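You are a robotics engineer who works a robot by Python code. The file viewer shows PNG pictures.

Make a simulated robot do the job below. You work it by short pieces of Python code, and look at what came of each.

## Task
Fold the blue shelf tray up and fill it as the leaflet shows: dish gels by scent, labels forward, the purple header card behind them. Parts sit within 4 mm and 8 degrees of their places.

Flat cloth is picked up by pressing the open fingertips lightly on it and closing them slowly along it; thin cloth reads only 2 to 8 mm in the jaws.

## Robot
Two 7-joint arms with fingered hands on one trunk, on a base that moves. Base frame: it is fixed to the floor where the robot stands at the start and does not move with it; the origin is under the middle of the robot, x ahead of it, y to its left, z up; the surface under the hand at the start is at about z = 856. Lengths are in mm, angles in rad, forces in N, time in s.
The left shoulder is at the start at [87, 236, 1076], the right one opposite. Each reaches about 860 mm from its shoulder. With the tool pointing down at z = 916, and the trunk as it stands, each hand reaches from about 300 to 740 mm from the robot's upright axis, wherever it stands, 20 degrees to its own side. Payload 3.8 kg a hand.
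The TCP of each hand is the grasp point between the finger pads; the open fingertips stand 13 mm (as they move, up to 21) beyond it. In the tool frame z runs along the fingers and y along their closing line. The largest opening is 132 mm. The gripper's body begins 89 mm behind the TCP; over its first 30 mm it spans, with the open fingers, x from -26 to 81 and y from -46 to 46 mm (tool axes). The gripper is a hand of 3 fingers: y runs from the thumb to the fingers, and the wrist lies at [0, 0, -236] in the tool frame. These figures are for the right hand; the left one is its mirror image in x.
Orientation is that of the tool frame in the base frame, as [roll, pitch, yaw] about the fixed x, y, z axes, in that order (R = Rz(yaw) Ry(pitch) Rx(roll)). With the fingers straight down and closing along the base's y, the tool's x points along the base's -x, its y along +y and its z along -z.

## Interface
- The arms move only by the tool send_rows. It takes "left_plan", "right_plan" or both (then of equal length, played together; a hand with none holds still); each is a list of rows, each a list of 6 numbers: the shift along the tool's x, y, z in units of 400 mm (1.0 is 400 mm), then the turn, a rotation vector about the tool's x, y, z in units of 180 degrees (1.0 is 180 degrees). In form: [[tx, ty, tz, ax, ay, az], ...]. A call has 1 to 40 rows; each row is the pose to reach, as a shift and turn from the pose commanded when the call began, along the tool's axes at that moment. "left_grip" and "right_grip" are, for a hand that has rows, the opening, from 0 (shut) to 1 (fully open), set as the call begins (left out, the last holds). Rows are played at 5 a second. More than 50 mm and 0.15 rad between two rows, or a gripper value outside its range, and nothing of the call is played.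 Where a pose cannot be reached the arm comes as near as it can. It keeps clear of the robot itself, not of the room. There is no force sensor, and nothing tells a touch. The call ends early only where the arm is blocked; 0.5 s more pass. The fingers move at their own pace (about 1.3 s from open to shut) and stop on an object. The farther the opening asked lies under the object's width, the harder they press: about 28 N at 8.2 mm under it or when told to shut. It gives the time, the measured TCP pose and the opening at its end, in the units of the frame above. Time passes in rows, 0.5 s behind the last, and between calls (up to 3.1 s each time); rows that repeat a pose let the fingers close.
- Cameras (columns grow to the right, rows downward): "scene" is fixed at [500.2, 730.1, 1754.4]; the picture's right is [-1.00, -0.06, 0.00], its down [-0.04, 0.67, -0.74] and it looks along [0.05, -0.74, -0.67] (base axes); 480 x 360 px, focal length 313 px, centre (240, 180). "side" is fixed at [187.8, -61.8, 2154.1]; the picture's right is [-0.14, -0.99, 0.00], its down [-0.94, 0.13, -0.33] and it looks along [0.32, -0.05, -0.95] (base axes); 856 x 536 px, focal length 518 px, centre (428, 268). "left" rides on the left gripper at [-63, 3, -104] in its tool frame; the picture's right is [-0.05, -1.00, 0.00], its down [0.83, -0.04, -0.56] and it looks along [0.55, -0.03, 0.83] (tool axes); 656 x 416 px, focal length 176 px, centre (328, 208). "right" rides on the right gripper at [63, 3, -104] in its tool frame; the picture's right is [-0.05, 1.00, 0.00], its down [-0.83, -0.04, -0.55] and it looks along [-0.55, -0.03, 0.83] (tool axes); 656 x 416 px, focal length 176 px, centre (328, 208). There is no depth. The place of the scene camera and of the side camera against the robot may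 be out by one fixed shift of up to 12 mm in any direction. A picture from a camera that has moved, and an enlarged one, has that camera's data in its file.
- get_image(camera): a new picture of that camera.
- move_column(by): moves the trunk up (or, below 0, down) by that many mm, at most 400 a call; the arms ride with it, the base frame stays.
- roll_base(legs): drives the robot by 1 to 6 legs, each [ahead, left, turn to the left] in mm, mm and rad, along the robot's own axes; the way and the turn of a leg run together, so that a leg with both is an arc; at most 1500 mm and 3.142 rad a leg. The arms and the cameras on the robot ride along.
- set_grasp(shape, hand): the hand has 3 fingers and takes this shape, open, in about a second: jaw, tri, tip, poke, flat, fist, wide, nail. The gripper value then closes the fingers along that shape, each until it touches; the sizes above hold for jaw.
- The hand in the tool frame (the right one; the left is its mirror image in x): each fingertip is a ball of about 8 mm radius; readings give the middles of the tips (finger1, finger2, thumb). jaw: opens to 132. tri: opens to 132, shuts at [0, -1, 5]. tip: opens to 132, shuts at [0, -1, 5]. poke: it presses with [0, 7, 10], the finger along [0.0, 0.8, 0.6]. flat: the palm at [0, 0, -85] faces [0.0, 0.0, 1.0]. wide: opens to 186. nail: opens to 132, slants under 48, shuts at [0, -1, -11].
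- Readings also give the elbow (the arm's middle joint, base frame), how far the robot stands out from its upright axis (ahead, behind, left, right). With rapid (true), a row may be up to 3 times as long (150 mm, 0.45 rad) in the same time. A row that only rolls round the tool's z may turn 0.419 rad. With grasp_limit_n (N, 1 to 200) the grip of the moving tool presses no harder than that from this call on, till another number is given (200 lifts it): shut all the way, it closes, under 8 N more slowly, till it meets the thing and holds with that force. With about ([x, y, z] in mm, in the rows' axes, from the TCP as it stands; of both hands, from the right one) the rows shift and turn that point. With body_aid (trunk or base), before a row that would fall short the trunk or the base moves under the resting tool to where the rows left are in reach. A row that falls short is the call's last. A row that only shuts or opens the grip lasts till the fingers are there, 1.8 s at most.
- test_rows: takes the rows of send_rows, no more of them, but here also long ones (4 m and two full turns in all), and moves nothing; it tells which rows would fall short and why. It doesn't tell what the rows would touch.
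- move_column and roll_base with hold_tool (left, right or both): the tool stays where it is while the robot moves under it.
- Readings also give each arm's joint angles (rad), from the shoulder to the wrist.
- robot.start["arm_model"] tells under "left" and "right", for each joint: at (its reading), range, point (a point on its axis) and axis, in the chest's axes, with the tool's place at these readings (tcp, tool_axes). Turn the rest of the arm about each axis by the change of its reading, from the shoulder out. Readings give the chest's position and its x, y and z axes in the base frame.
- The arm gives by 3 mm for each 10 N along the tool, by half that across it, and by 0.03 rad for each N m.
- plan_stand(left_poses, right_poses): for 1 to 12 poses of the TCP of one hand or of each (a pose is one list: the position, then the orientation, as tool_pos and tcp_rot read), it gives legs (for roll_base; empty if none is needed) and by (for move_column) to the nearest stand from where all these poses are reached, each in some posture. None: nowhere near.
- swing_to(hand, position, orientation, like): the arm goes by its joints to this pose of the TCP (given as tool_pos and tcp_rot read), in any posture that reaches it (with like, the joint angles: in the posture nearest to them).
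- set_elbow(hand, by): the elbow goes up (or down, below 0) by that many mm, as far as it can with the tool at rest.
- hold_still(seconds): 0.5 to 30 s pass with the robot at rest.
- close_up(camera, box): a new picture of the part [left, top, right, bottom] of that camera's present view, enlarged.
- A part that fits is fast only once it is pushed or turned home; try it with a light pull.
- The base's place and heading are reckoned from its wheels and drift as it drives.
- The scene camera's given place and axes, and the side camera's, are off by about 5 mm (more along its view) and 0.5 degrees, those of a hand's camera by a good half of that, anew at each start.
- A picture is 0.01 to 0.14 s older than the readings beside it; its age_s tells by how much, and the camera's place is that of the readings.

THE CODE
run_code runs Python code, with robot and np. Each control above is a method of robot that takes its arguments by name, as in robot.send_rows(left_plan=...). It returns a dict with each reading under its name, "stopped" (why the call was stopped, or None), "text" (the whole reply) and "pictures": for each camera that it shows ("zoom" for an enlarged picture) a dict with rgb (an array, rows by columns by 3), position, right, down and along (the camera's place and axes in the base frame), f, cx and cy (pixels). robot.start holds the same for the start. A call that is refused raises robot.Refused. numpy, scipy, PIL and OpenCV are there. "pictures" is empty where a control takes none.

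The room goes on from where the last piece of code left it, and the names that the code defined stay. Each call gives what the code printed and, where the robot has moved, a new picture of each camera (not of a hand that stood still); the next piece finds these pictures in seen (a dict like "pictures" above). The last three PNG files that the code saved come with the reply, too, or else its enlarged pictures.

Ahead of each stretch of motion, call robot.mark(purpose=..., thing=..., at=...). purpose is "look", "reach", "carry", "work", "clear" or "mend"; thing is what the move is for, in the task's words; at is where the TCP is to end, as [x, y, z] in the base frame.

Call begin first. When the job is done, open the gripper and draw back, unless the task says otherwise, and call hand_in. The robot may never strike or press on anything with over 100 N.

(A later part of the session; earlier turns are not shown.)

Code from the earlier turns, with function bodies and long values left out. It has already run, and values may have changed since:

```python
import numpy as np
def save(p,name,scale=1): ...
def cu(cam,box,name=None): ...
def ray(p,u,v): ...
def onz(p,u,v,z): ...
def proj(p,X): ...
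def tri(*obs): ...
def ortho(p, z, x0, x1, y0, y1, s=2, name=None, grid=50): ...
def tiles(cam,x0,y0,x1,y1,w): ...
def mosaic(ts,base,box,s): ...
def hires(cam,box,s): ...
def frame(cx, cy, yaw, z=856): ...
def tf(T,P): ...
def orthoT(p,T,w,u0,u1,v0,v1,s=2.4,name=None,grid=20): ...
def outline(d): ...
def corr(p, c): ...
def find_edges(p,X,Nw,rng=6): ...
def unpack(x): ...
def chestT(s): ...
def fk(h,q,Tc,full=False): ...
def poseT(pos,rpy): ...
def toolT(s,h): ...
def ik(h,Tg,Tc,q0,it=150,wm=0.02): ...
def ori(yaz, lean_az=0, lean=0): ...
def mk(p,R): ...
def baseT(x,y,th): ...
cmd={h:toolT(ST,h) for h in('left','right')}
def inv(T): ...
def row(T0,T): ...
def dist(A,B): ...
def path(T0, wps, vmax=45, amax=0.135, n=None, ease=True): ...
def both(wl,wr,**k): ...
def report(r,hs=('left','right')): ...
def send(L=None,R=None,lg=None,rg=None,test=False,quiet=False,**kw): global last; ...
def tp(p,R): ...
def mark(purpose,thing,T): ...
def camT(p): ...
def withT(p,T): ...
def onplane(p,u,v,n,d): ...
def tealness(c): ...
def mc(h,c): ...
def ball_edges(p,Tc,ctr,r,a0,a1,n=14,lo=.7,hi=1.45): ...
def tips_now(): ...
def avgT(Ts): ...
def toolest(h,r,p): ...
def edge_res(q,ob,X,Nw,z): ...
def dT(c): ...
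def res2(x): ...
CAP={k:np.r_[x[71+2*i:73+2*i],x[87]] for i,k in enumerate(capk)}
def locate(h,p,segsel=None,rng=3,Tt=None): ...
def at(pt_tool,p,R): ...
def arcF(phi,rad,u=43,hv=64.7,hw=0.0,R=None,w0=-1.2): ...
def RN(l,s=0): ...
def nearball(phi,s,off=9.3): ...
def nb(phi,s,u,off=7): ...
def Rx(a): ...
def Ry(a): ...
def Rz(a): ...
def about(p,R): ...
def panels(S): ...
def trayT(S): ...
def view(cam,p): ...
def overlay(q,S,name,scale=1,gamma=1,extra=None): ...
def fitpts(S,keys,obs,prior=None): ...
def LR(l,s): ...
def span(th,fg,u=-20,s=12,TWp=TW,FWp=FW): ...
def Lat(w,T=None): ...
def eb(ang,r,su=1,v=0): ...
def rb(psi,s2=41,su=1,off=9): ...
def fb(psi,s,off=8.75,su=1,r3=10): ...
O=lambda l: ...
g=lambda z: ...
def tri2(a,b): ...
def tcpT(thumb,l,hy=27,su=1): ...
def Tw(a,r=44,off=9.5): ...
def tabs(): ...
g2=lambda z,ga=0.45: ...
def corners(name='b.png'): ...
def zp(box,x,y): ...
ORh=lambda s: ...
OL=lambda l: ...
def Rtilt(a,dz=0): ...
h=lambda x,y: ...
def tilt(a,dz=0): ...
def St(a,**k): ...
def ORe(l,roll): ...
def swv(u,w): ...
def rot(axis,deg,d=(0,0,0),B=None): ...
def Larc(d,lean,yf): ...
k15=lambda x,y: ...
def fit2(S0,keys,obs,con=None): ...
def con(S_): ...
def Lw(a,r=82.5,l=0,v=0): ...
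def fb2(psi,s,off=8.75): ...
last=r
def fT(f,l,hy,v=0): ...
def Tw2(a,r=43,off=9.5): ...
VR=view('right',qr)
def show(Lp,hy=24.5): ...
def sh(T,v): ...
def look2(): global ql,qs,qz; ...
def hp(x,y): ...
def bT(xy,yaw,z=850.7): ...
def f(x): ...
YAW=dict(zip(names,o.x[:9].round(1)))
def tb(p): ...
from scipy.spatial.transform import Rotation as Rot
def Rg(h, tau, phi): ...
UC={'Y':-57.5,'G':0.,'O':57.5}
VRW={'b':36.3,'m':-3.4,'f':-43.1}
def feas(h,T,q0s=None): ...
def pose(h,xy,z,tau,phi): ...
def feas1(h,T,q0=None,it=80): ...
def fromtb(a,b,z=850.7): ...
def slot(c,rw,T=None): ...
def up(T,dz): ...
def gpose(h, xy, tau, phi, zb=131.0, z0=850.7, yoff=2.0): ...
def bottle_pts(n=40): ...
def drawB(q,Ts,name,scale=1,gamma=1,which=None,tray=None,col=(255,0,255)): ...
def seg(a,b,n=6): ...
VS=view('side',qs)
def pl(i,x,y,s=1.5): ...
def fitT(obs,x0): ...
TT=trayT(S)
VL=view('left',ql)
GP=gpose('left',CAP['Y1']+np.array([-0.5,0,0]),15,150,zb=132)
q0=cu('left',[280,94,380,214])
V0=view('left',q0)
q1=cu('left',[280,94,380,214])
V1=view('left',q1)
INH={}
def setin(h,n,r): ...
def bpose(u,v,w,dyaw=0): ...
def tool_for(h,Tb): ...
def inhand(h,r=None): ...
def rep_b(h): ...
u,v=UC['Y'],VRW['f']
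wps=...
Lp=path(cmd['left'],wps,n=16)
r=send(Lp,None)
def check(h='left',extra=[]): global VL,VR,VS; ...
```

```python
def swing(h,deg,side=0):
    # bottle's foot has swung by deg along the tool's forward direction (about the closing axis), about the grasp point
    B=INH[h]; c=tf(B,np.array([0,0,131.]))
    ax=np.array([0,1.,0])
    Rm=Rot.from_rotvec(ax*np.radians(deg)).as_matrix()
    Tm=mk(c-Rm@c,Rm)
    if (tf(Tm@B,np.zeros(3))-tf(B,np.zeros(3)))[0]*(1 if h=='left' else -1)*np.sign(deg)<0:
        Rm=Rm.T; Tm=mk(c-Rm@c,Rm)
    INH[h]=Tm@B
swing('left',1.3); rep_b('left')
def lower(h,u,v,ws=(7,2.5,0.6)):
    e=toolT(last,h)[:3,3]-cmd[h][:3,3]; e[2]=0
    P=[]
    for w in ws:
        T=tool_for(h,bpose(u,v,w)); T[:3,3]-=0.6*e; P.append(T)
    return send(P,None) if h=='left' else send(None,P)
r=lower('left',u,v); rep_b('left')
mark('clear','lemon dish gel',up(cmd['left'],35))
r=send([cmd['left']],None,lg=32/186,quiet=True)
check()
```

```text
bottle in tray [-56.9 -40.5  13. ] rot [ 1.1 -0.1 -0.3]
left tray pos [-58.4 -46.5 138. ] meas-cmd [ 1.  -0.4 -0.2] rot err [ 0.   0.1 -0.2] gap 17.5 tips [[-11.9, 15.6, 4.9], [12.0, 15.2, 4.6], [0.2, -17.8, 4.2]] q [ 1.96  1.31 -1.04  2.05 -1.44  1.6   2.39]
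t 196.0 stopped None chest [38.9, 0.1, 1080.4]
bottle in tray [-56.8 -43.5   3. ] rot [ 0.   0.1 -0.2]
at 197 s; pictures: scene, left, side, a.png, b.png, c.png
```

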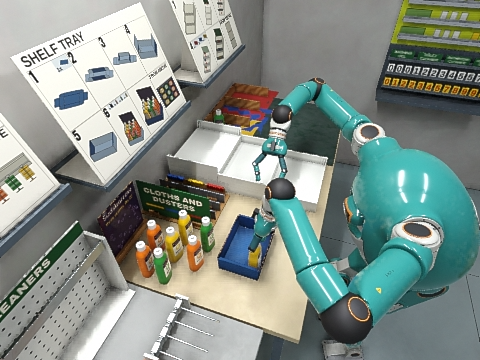

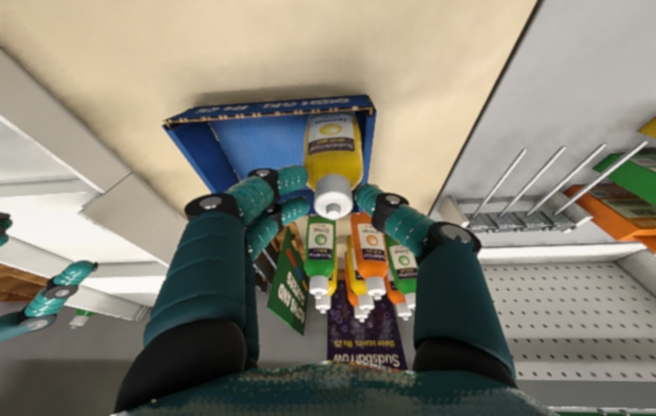

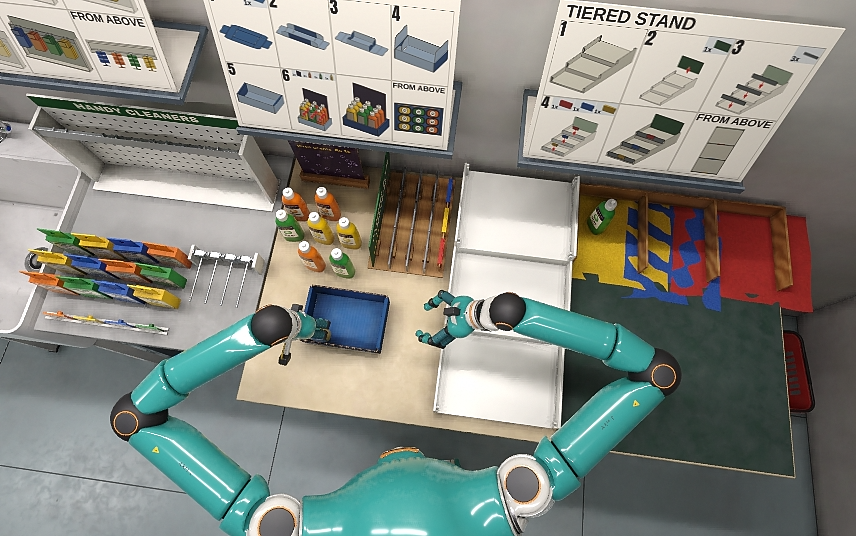

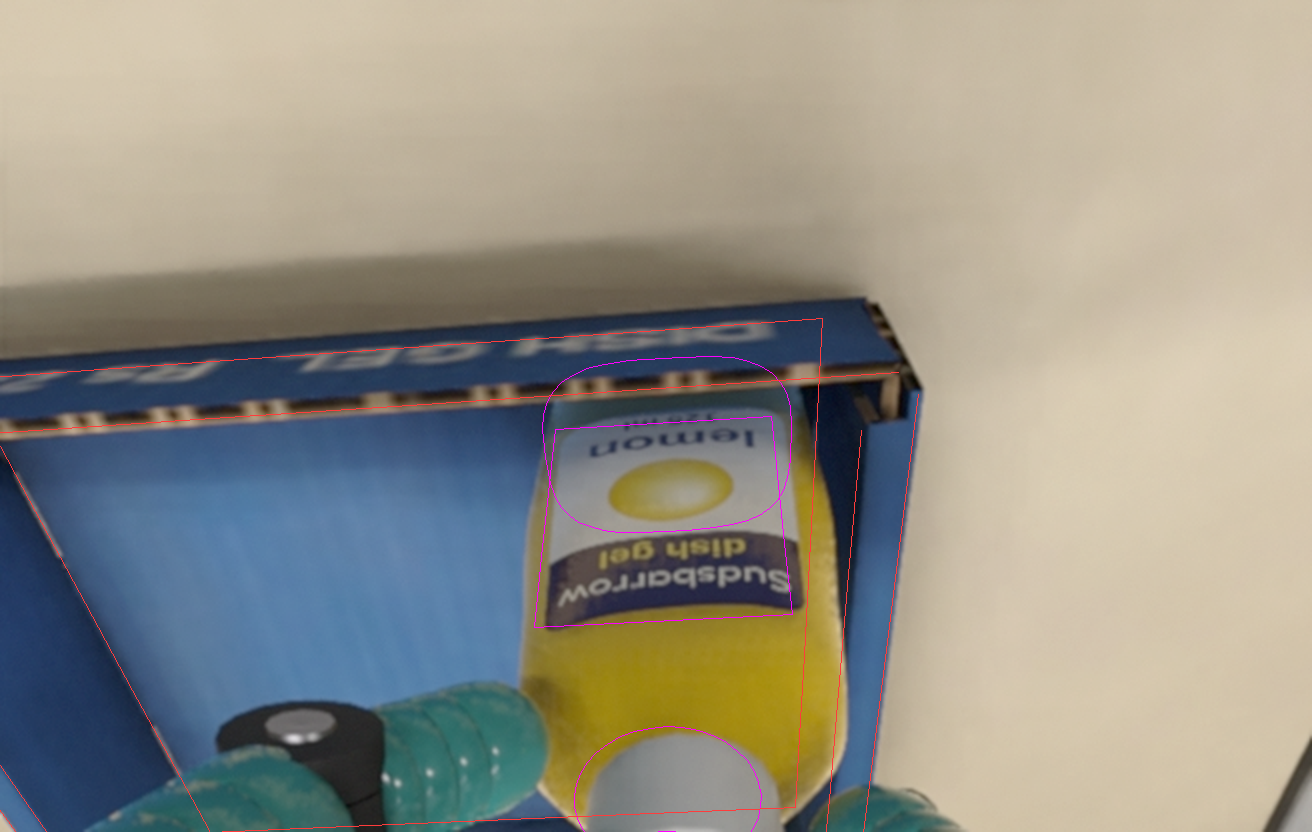

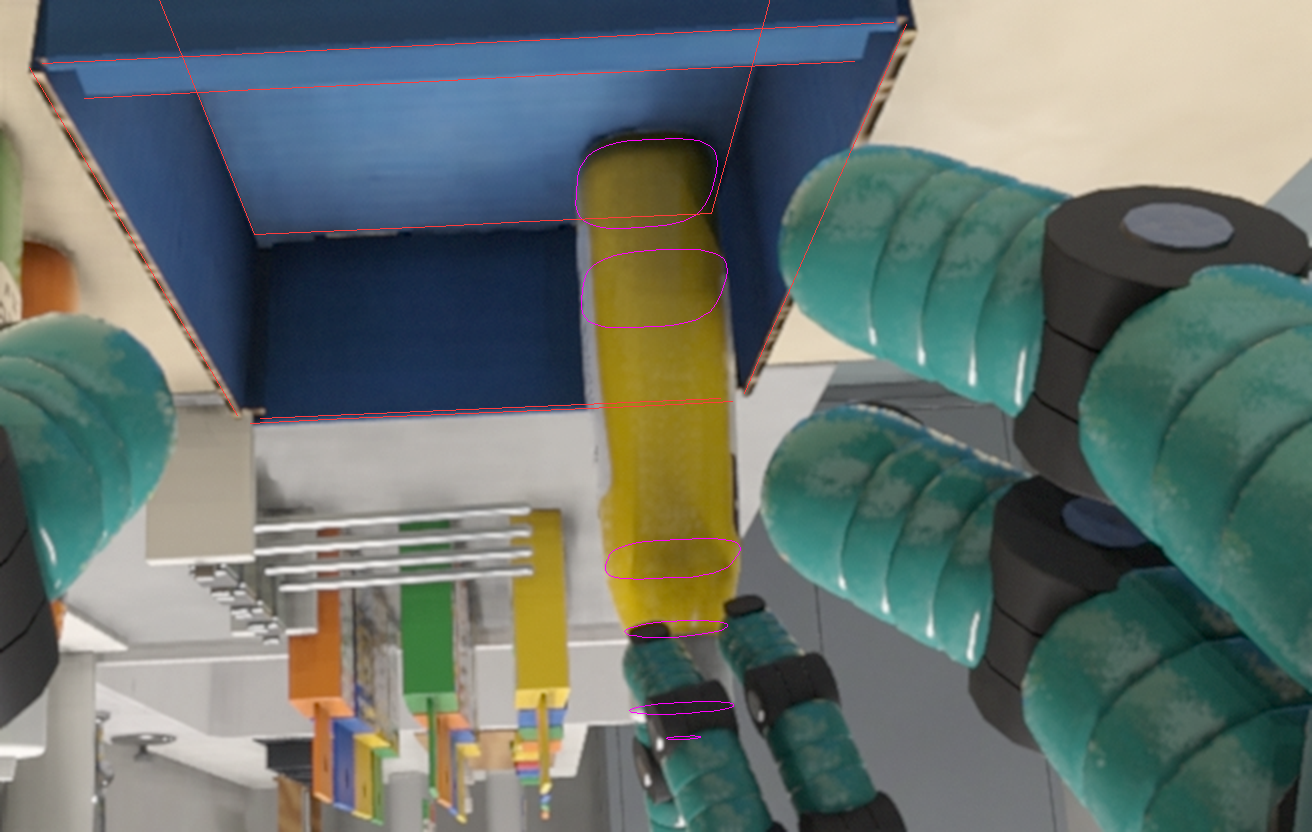

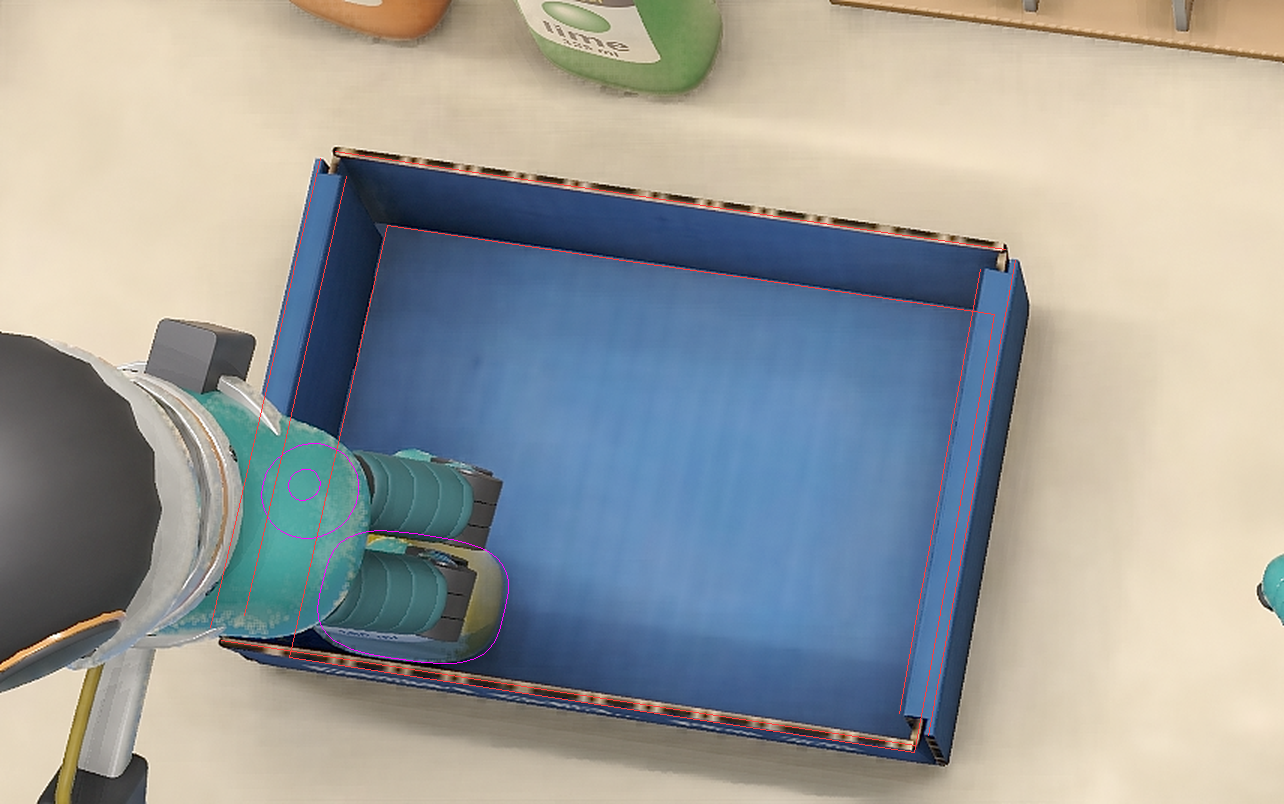

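```python
PLACED={}
def approach(h,n,tau,phi,lift=True,gap=40,via=None,nrows=None):
    global GP
    GP=gpose(h,CAP[n]+np.array([-0.5,0,0]),tau,phi,zb=132.3)
    T0=cmd[h]
    d=np.array([np.cos(np.radians(phi)),np.sin(np.radians(phi)),0])
    pre=up(GP,38); pre[:3,3]+=d*14
    w=([up(T0,34)] if lift else [])
    mid=avgT([w[-1] if w else T0,pre]) if False else None
    P=path(T0,w+(via or [])+[pre,up(GP,12),GP],n=nrows,vmax=38)
    return P
def show_grasp(h,n,name='a.png'):
    q=view(h,cu(h,[270,94,390,224])); drawB(q,[bT(CAP[n],YAW[n])],name,1.3,which=(1,7,8,9,10)); return q
P=approach('left','G2',15,152)
print([tf(inv(TT),T[:3,3]).round(0).tolist() for T in P])
mark('reach','lime dish gel',GP)
r=send(P,None,lg=38/186)
V0=show_grasp('left','G2')
VS=view('side',cu('side',[275,268,418,358])); drawB(VS,[bpose(UC['Y'],VRW['f'],0)],'c.png',1.2,0.7,which=(1,8,9,10),tray=TT)
```

```text
[[-59.0, -46.0, 162.0], [-59.0, -41.0, 173.0], [-55.0, -12.0, 174.0], [-49.0, 31.0, 174.0], [-43.0, 77.0, 175.0], [-37.0, 112.0, 175.0], [-34.0, 131.0, 152.0], [-34.0, 131.0, 137.0]]
left tray pos [-33.2 130.  136.1] meas-cmd [ 0.3 -1.1 -0.5] rot err [ 0.3 -0.  -0.1] gap 37.3 tips [[-12.3, 27.5, 5.5], [12.6, 27.2, 5.1], [0.1, -28.3, 3.8]] q [ 2.05  0.86 -1.14  1.3  -1.59  1.57  1.98]
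t 199.2 stopped None chest [39.0, 0.1, 1079.9]
at 199 s; pictures: scene, left, side, a.png, c.png
```

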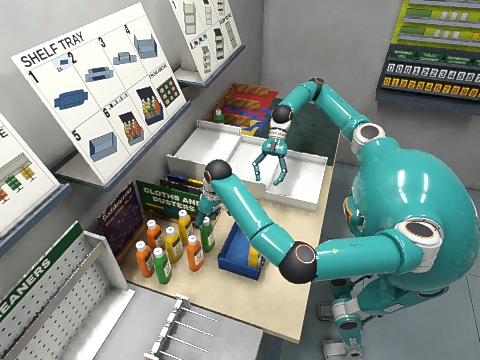

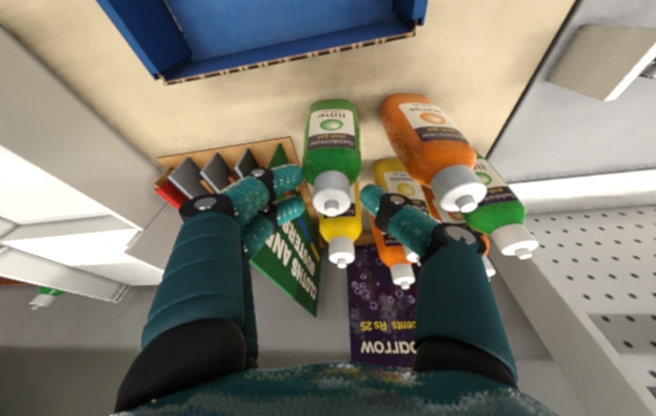

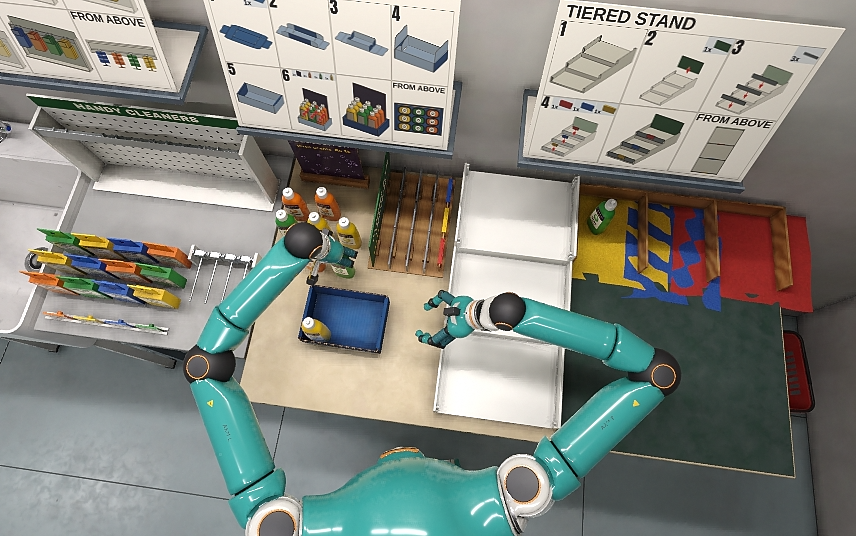

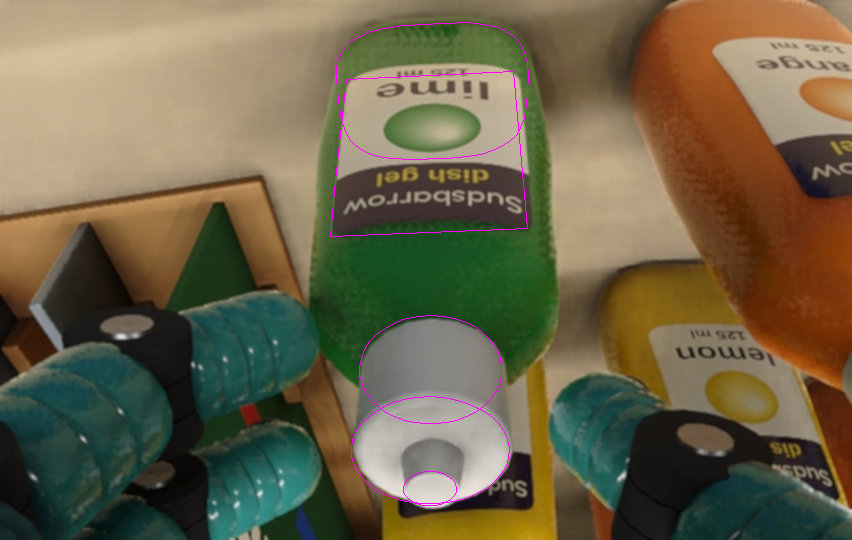

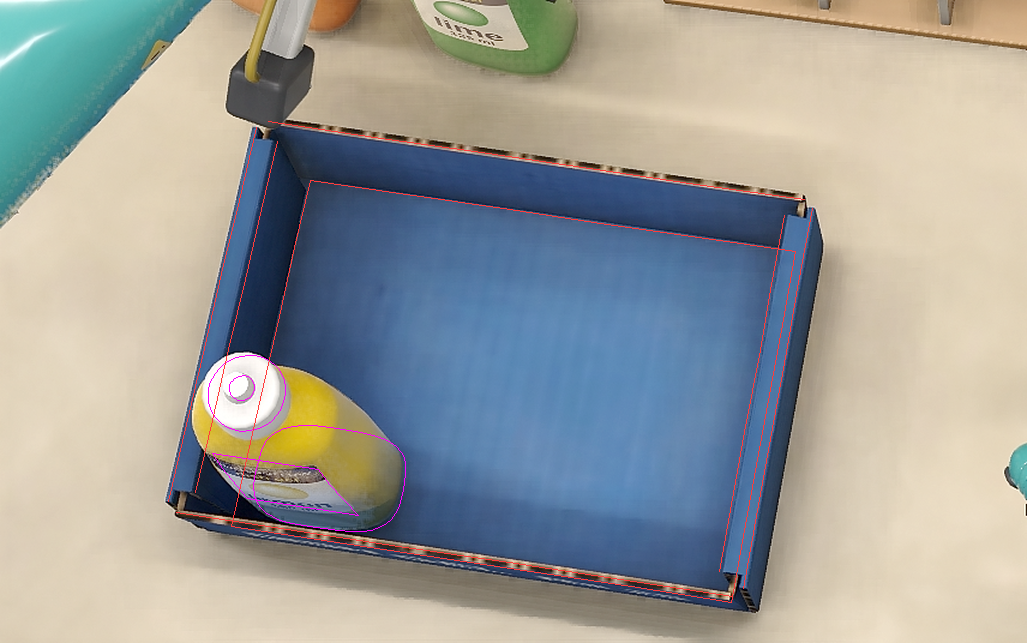

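```python
def grasp(h,n,lim=5):
    r=send([cmd[h]],None,lg=0,grasp_limit_n=lim) if h=='left' else send(None,[cmd[h]],rg=0,grasp_limit_n=lim)
    setin(h,n,r); return r
def carry(h,u,v,via,n=None,hover=12,app=(1,20),test=False,vmax=26):
    wps=[up(cmd[h],22)]+[tool_for(h,bpose(*p)) for p in via]+[tool_for(h,bpose(u+app[0],v+app[1],70)),tool_for(h,bpose(u+app[0]*0.5,v+min(app[1],8)*0.5,44)),tool_for(h,bpose(u+app[0]*0.2,v+0.6,hover))]
    P=path(cmd[h],wps,n=n,vmax=vmax)
    print([tf(inv(TT),(T@INH[h])[:3,3]).round(0).astype(int).tolist() for T in P])
    return P
def check(h='left',extra=[],side=False):
    global VL,VR,VS
    Tb=inhand(h)
    VL=view(h,cu(h,[228,70,428,196])); drawB(VL,[Tb]+extra,'a.png',1.4,0.7,which=(1,7,8,9,10),tray=TT)
    o='right' if h=='left' else 'left'
    q=robot.get_image(camera=o)['pictures'][o]; c=proj(view(o,q),tf(Tb,np.array([0,0,70.])))
    bx=[int(c[0]-85),int(c[1]-54),int(c[0]+85),int(c[1]+54)]
    if bx[0]>=0 and bx[1]>=0 and bx[2]<656 and bx[3]<416:
        VR=view(o,cu(o,bx)); drawB(VR,[Tb]+extra,'b.png',2,0.7,which=(1,2,4,7,8,9),tray=TT)
    if side: VS=view('side',cu('side',[275,268,418,358])); drawB(VS,[Tb]+extra,'c.png',1.2,0.7,which=(1,8,9),tray=TT)
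r=grasp('left','G2')
p0=tf(inv(TT),CAP['G2']); print(p0)
swing('left',1.0)
u,v=UC['G'],VRW['f']
P=carry('left',u,v,[(p0[0]+2,p0[1]-12,58,-5),(p0[0]+18,p0[1]-62,74,-2)],app=(5,22))
mark('carry','lime dish gel',tool_for('left',bpose(u,v,0)))
r=send(P,None); rep_b('left'); check()
```

```text
left tray pos [-33.3 129.7 136.1] meas-cmd [ 0.3 -1.4 -0.5] rot err [ 0.3 -0.  -0. ] gap 16.9 tips [[-11.5, 17.3, 5.6], [12.0, 16.0, 4.9], [0.5, -17.6, 4.2]] q [ 2.05  0.86 -1.14  1.3  -1.59  1.57  1.98]
t 200.9 stopped None chest [39.0, 0.0, 1079.9]
[-31.54 132.3  147.99]
[[-32, 135, 14], [-31, 131, 40], [-29, 120, 61], [-23, 100, 71], [-15, 74, 76], [-8, 49, 76], [-2, 22, 76], [3, -3, 74], [5, -23, 72], [3, -38, 50], [1, -42, 26], [1, -42, 15]]
left tray pos [  1.8 -45.2 150.9] meas-cmd [2.3 0.  0.2] rot err [0.1 0.1 0. ] gap 17.4 tips [[-12.5, 17.2, 4.8], [12.0, 16.0, 4.9], [0.5, -17.6, 4.2]] q [ 2.05  1.17 -1.05  2.07 -1.44  1.64  2.58]
t 203.8 stopped None chest [40.7, -0.0, 1078.5]
bottle in tray [  3.1 -42.1  14.8] rot [0.1 0.1 0. ]
at 204 s; pictures: scene, left, side, a.png, b.png
```

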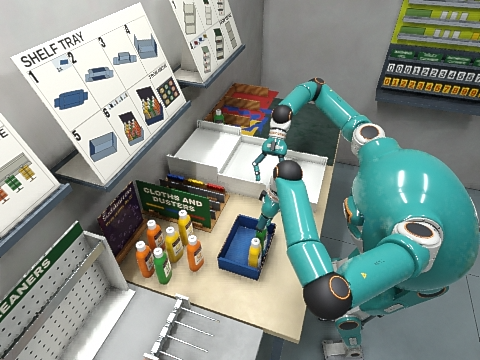

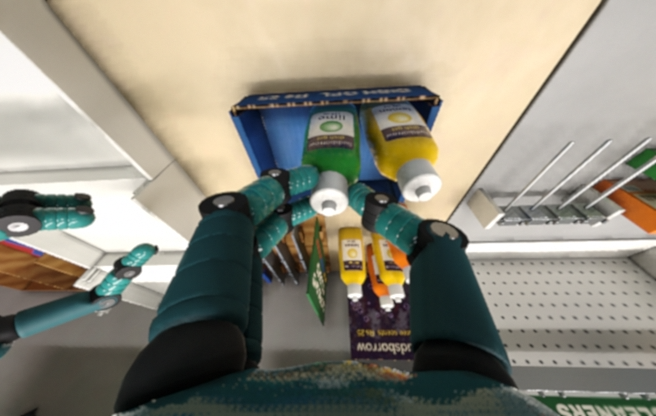

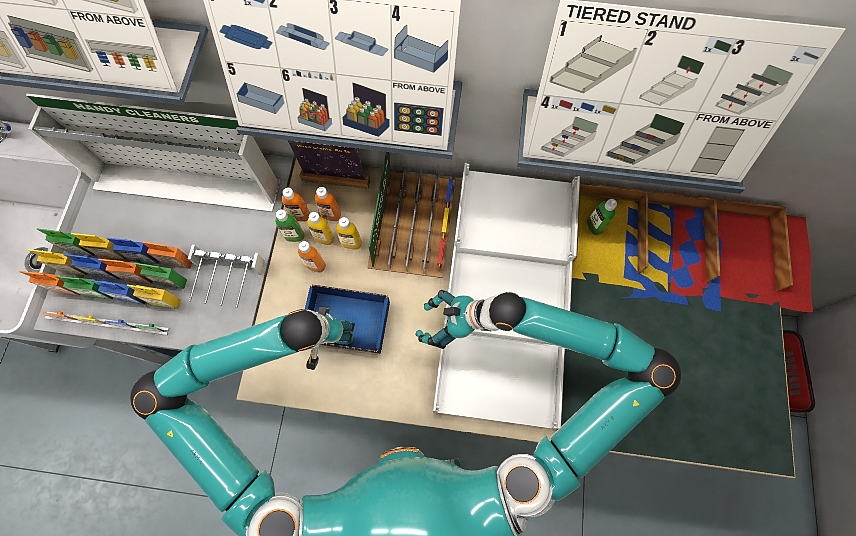

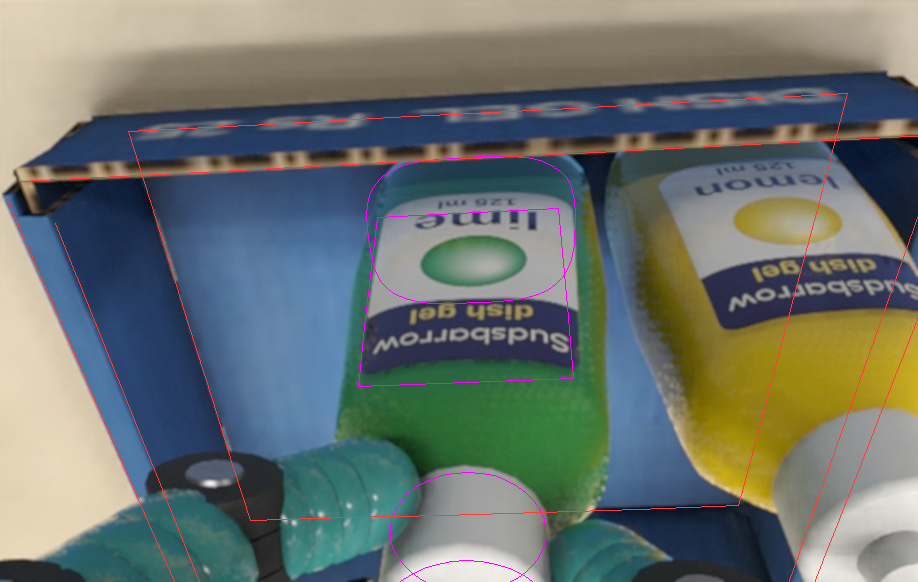

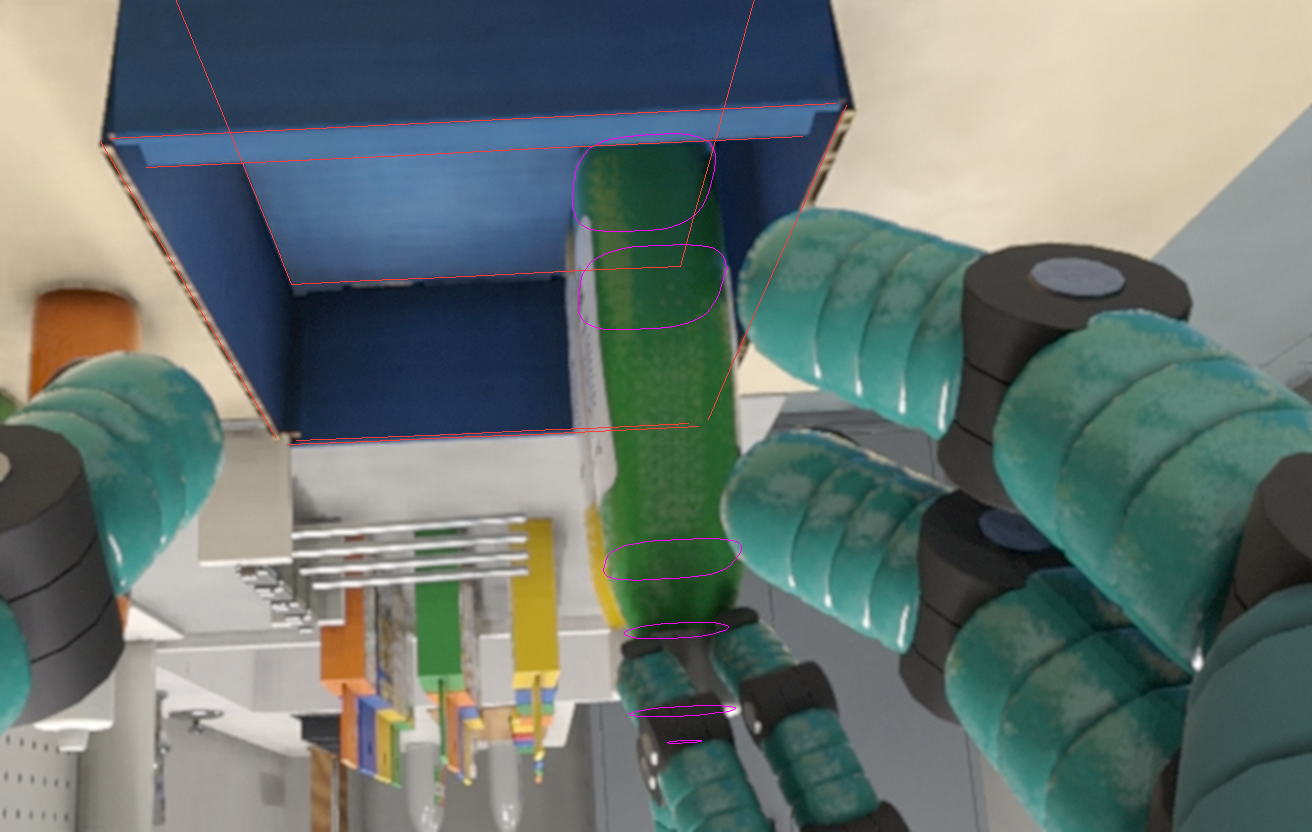

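```python
def nudge(h,du=0,dv=0,dyaw=0,cu_=0,cv_=0):
    # observed minus modelled: foot offset (du,dv), cap offset (cu_,cv_), yaw; tray axes
    Tt=toolT(last,h); Tb=Tt@INH[h]; c=tf(Tb,np.array([0,0,131.]))
    rv=TT[:3,:3]@np.array([(dv-cv_)/131,-(du-cu_)/131,np.radians(dyaw)])
    Rm=Rot.from_rotvec(rv).as_matrix()
    INH[h]=inv(Tt)@mk(c-Rm@c+TT[:3,:3]@np.array([cu_,cv_,0]),Rm)@Tb
def S1(h,P,g=None,**k): return send(P,None,lg=g,**k) if h=='left' else send(None,P,rg=g,**k)
def setdown(h,u,v,what,gap=30):
    r=lower(h,u,v,ws=(7,2.5,0.2)); rep_b(h)
    T=cmd[h]; mark('clear',what,up(T,36))
    r=S1(h,[T,up(T,3),up(T,18),up(T,36)],gap/186,quiet=True)
def traypic(bs,name='c.png',s=1.2):
    global VS
    VS=view('side',cu('side',[275,268,418,358])); drawB(VS,[bpose(UC[c],VRW[w],0) for c,w in bs],name,s,0.7,which=(8,9,10),tray=TT)
nudge('left',du=-2.2); rep_b('left')
setdown('left',u,v,'lime dish gel')
P=approach('left','O3',15,146,lift=False)
mark('reach','orange dish gel',GP)
r=send(P,None,lg=38/186)
V0=show_grasp('left','O3'); traypic(['Yf','Gf'])
```

```text
bottle in tray [  0.9 -42.1  14.8] rot [0.1 1.  0. ]
left tray pos [ -1.6 -46.9 138.5] meas-cmd [ 1.3 -1.1 -0.4] rot err [ 0.  -0.1 -0. ] gap 17.5 tips [[-12.5, 17.2, 4.8], [12.0, 16.0, 4.9], [-0.3, -16.7, 4.0]] q [ 2.01  1.18 -1.05  2.09 -1.45  1.6   2.57]
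t 204.9 stopped None chest [40.5, 0.1, 1078.5]
bottle in tray [  0.2 -44.2   2.4] rot [ 0.  -0.1 -0. ]
left tray pos [-113.   139.1  135.9] meas-cmd [ 1.4  1.3 -0.7] rot err [ 0.1 -0.1  0.1] gap 37.0 tips [[-11.9, 27.1, 4.5], [11.9, 26.8, 5.3], [0.1, -27.2, 4.2]] q [ 2.02  0.94 -1.1   1.15 -1.56  1.57  1.65]
t 209.0 stopped None chest [40.2, -0.3, 1078.5]
at 209 s; pictures: scene, left, side, a.png, c.png
```

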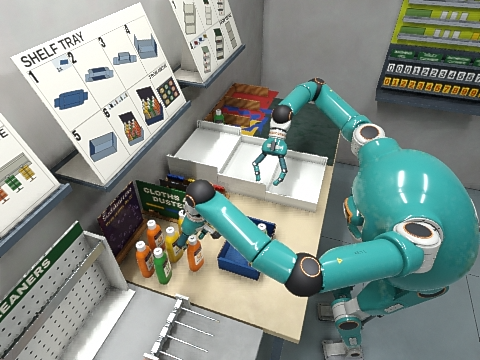

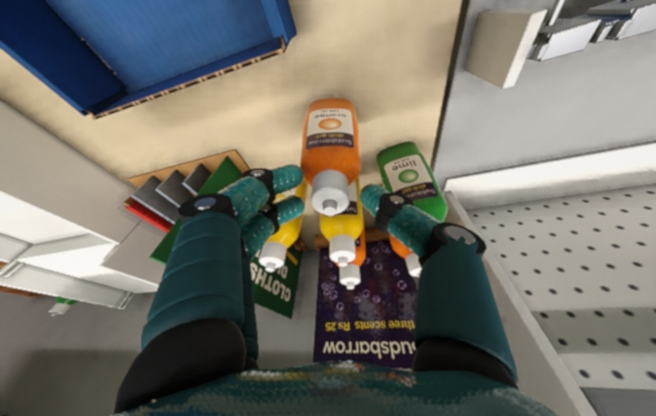

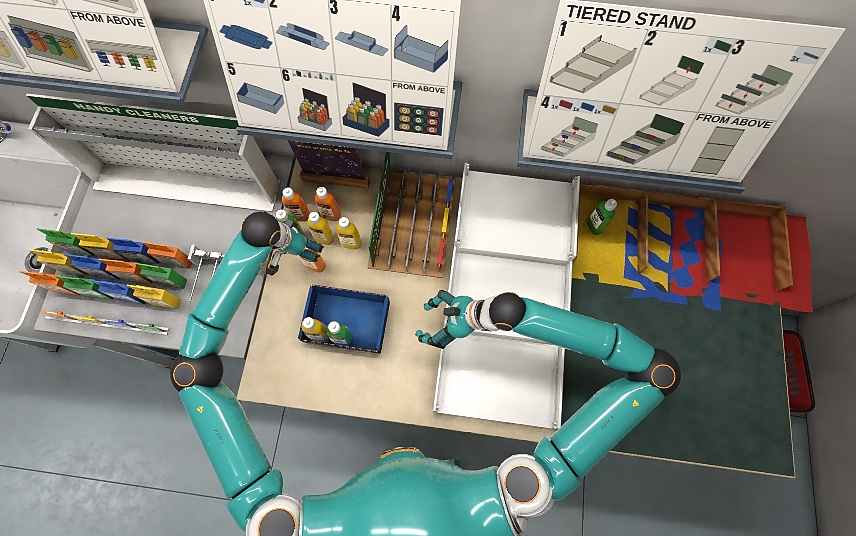

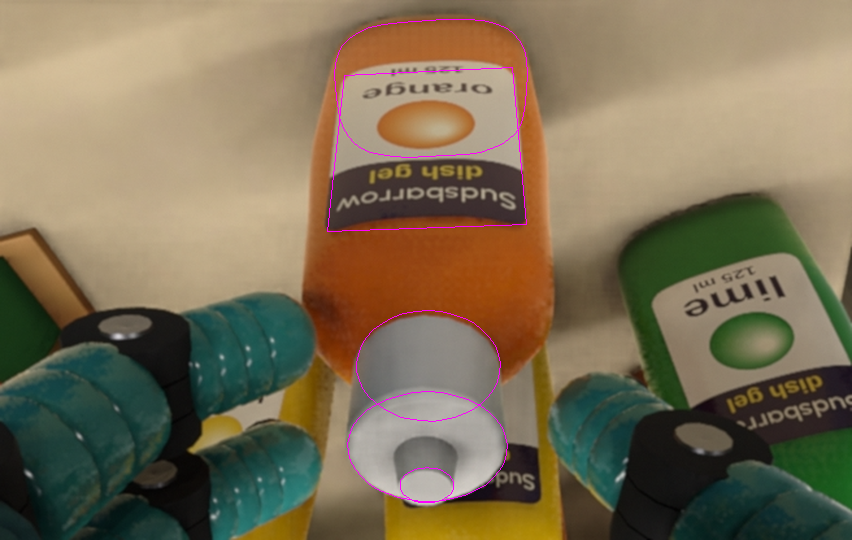

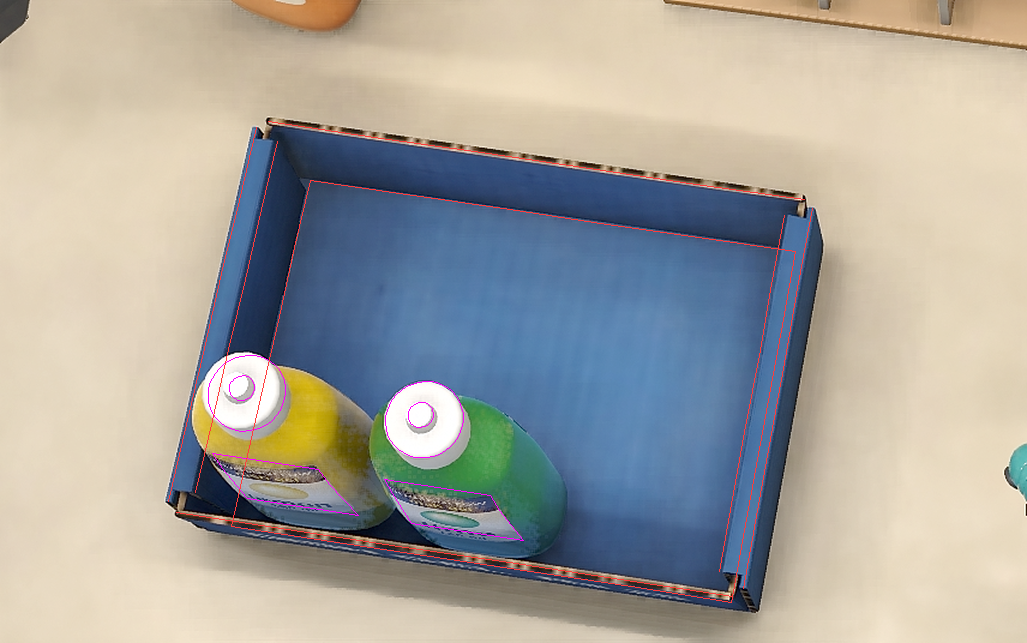

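```python
r=grasp('left','O3')
p0=tf(inv(TT),CAP['O3']); print(p0)
swing('left',1.0)
u,v=UC['O'],VRW['f']
P=carry('left',u,v,[(p0[0]+6,p0[1]-10,58,-10),(p0[0]+70,p0[1]-66,75,-6),(u-12,v+66,75,-1)],app=(0.5,20))
mark('carry','orange dish gel',tool_for('left',bpose(u,v,0)))
r=send(P,None); rep_b('left'); check()
```

```text
left tray pos [-112.7  139.   136.2] meas-cmd [ 1.7  1.2 -0.4] rot err [ 0.1 -0.1  0.1] gap 15.1 tips [[-12.9, 17.0, 6.4], [11.6, 15.5, 4.9], [0.5, -19.1, 5.6]] q [ 2.02  0.94 -1.1   1.15 -1.56  1.57  1.66]
t 210.3 stopped None chest [40.3, -0.5, 1078.5]
[-112.26  138.73  147.99]
[[-114, 139, 15], [-112, 136, 42], [-105, 127, 62], [-91, 114, 70], [-70, 95, 75], [-47, 76, 78], [-24, 63, 78], [3, 53, 78], [28, 42, 78], [44, 26, 78], [52, 1, 76], [58, -23, 73], [58, -38, 52], [58, -42, 27], [58, -42, 15]]
left tray pos [ 58.2 -42.  149.5] meas-cmd [ 1.   0.3 -1.3] rot err [-0.   0.1 -0.4] gap 16.2 tips [[-12.9, 17.0, 6.4], [11.4, 14.4, 5.1], [-0.2, -17.9, 3.7]] q [ 2.1   1.   -1.07  2.04 -1.46  1.65  2.72]
t 213.8 stopped None chest [40.1, -0.8, 1078.3]
bottle in tray [ 58.5 -42.3  13.3] rot [-0.   0.1 -0.4]
at 214 s; pictures: scene, left, side, a.png, b.png
```

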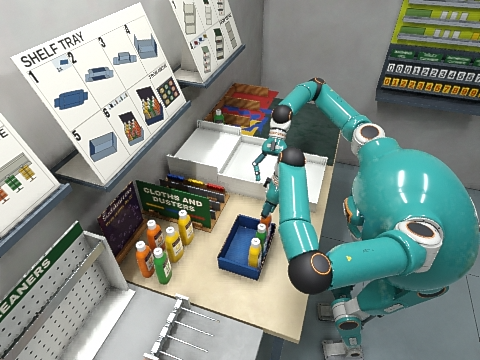

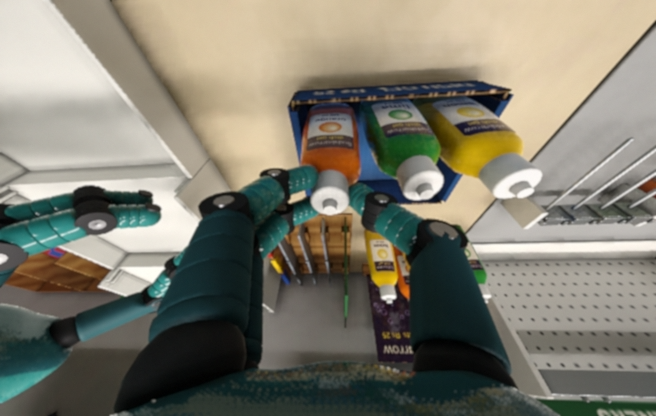

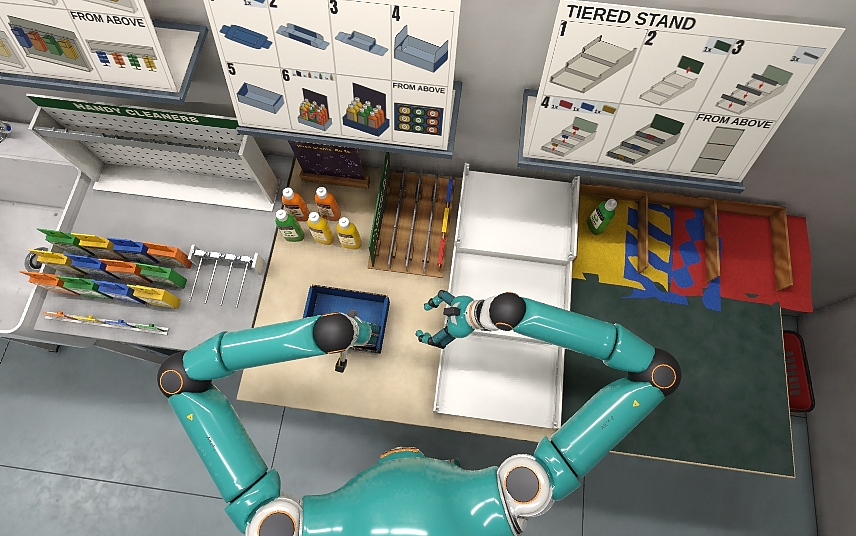

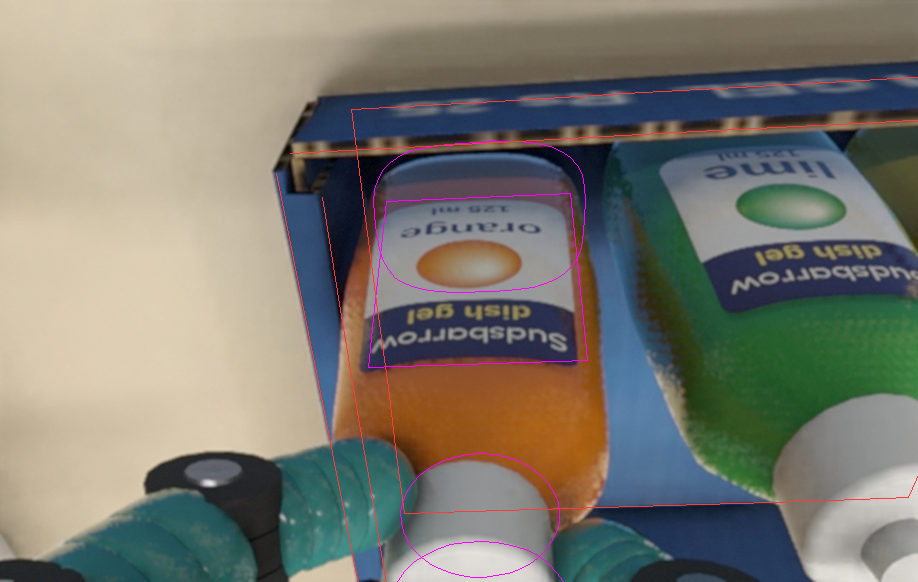

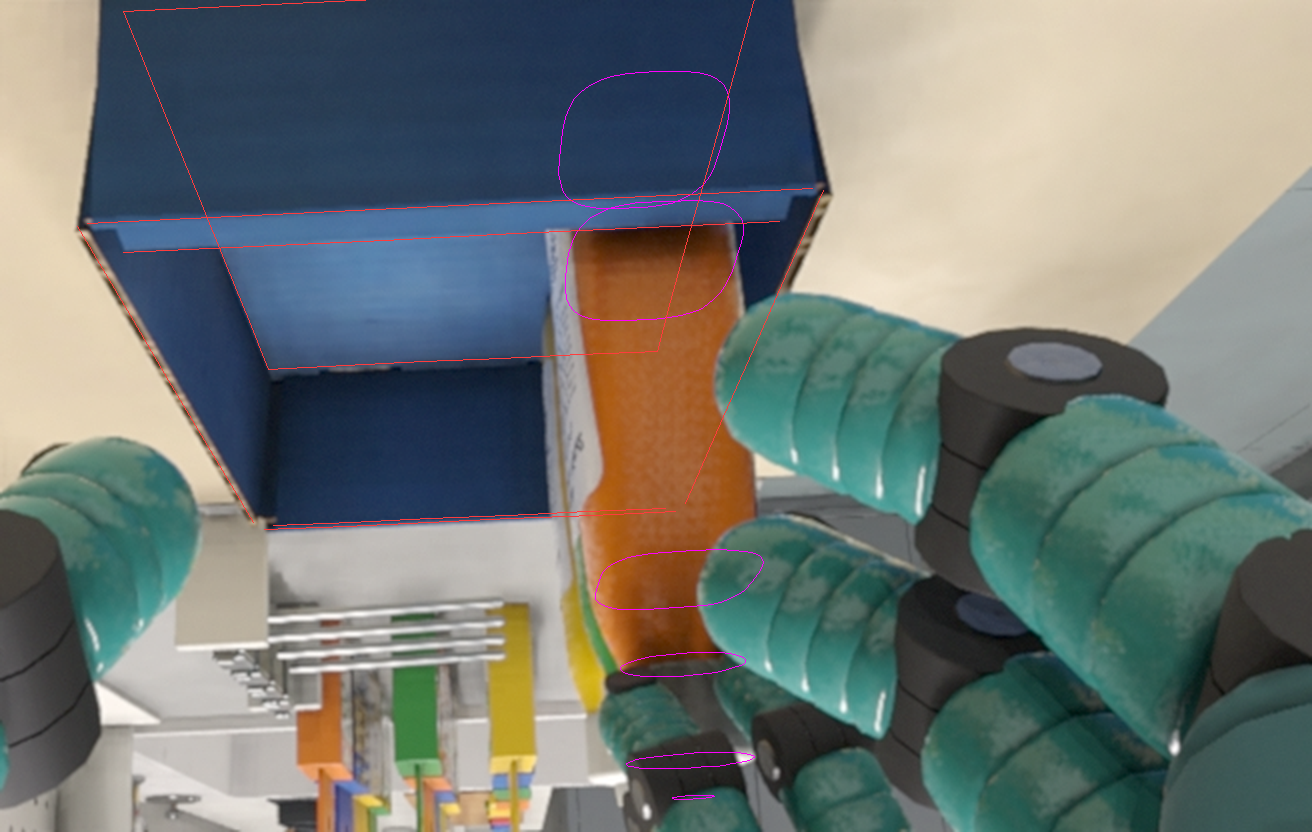

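```python
nudge('left',du=1.7,dv=2.7,cu_=1.4,cv_=0.5); rep_b('left')
setdown('left',u,v,'orange dish gel')
P=approach('left','Y3',21,156,lift=False)
print([tf(inv(TT),T[:3,3]).round(0).astype(int).tolist() for T in P])
mark('reach','lemon dish gel',GP)
r=send(P,None,lg=38/186)
V0=show_grasp('left','Y3'); traypic(['Yf','Gf','Of'])
```

```text
bottle in tray [ 60.2 -39.6  13.3] rot [ 0.9 -0.1 -0.4]
left tray pos [ 55.2 -42.6 139.5] meas-cmd [0.1 0.8 0.5] rot err [ 0.4  0.1 -0.2] gap 16.6 tips [[-12.9, 17.0, 6.4], [11.4, 14.4, 5.1], [-0.2, -17.9, 3.7]] q [ 2.09  1.   -1.1   2.05 -1.47  1.63  2.71]
t 214.9 stopped None chest [40.6, 0.0, 1080.6]
bottle in tray [ 56.7 -41.4   3.3] rot [ 0.4  0.1 -0.2]
[[44, -19, 175], [27, 23, 175], [12, 61, 175], [-1, 95, 175], [-12, 126, 175], [-21, 152, 175], [-28, 175, 175], [-34, 195, 175], [-34, 212, 152], [-34, 213, 137]]
left tray pos [-33.3 213.4 136.7] meas-cmd [0.3 0.7 0.2] rot err [ 0.1 -0.1  0.2] gap 38.6 tips [[-12.4, 26.7, 5.2], [11.7, 27.1, 5.0], [0.1, -28.3, 3.9]] q [ 2.1   0.66 -1.15  0.89 -1.68  1.45  1.85]
t 219.3 stopped None chest [40.5, 0.1, 1080.6]
at 219 s; pictures: scene, left, side, a.png, c.png
```

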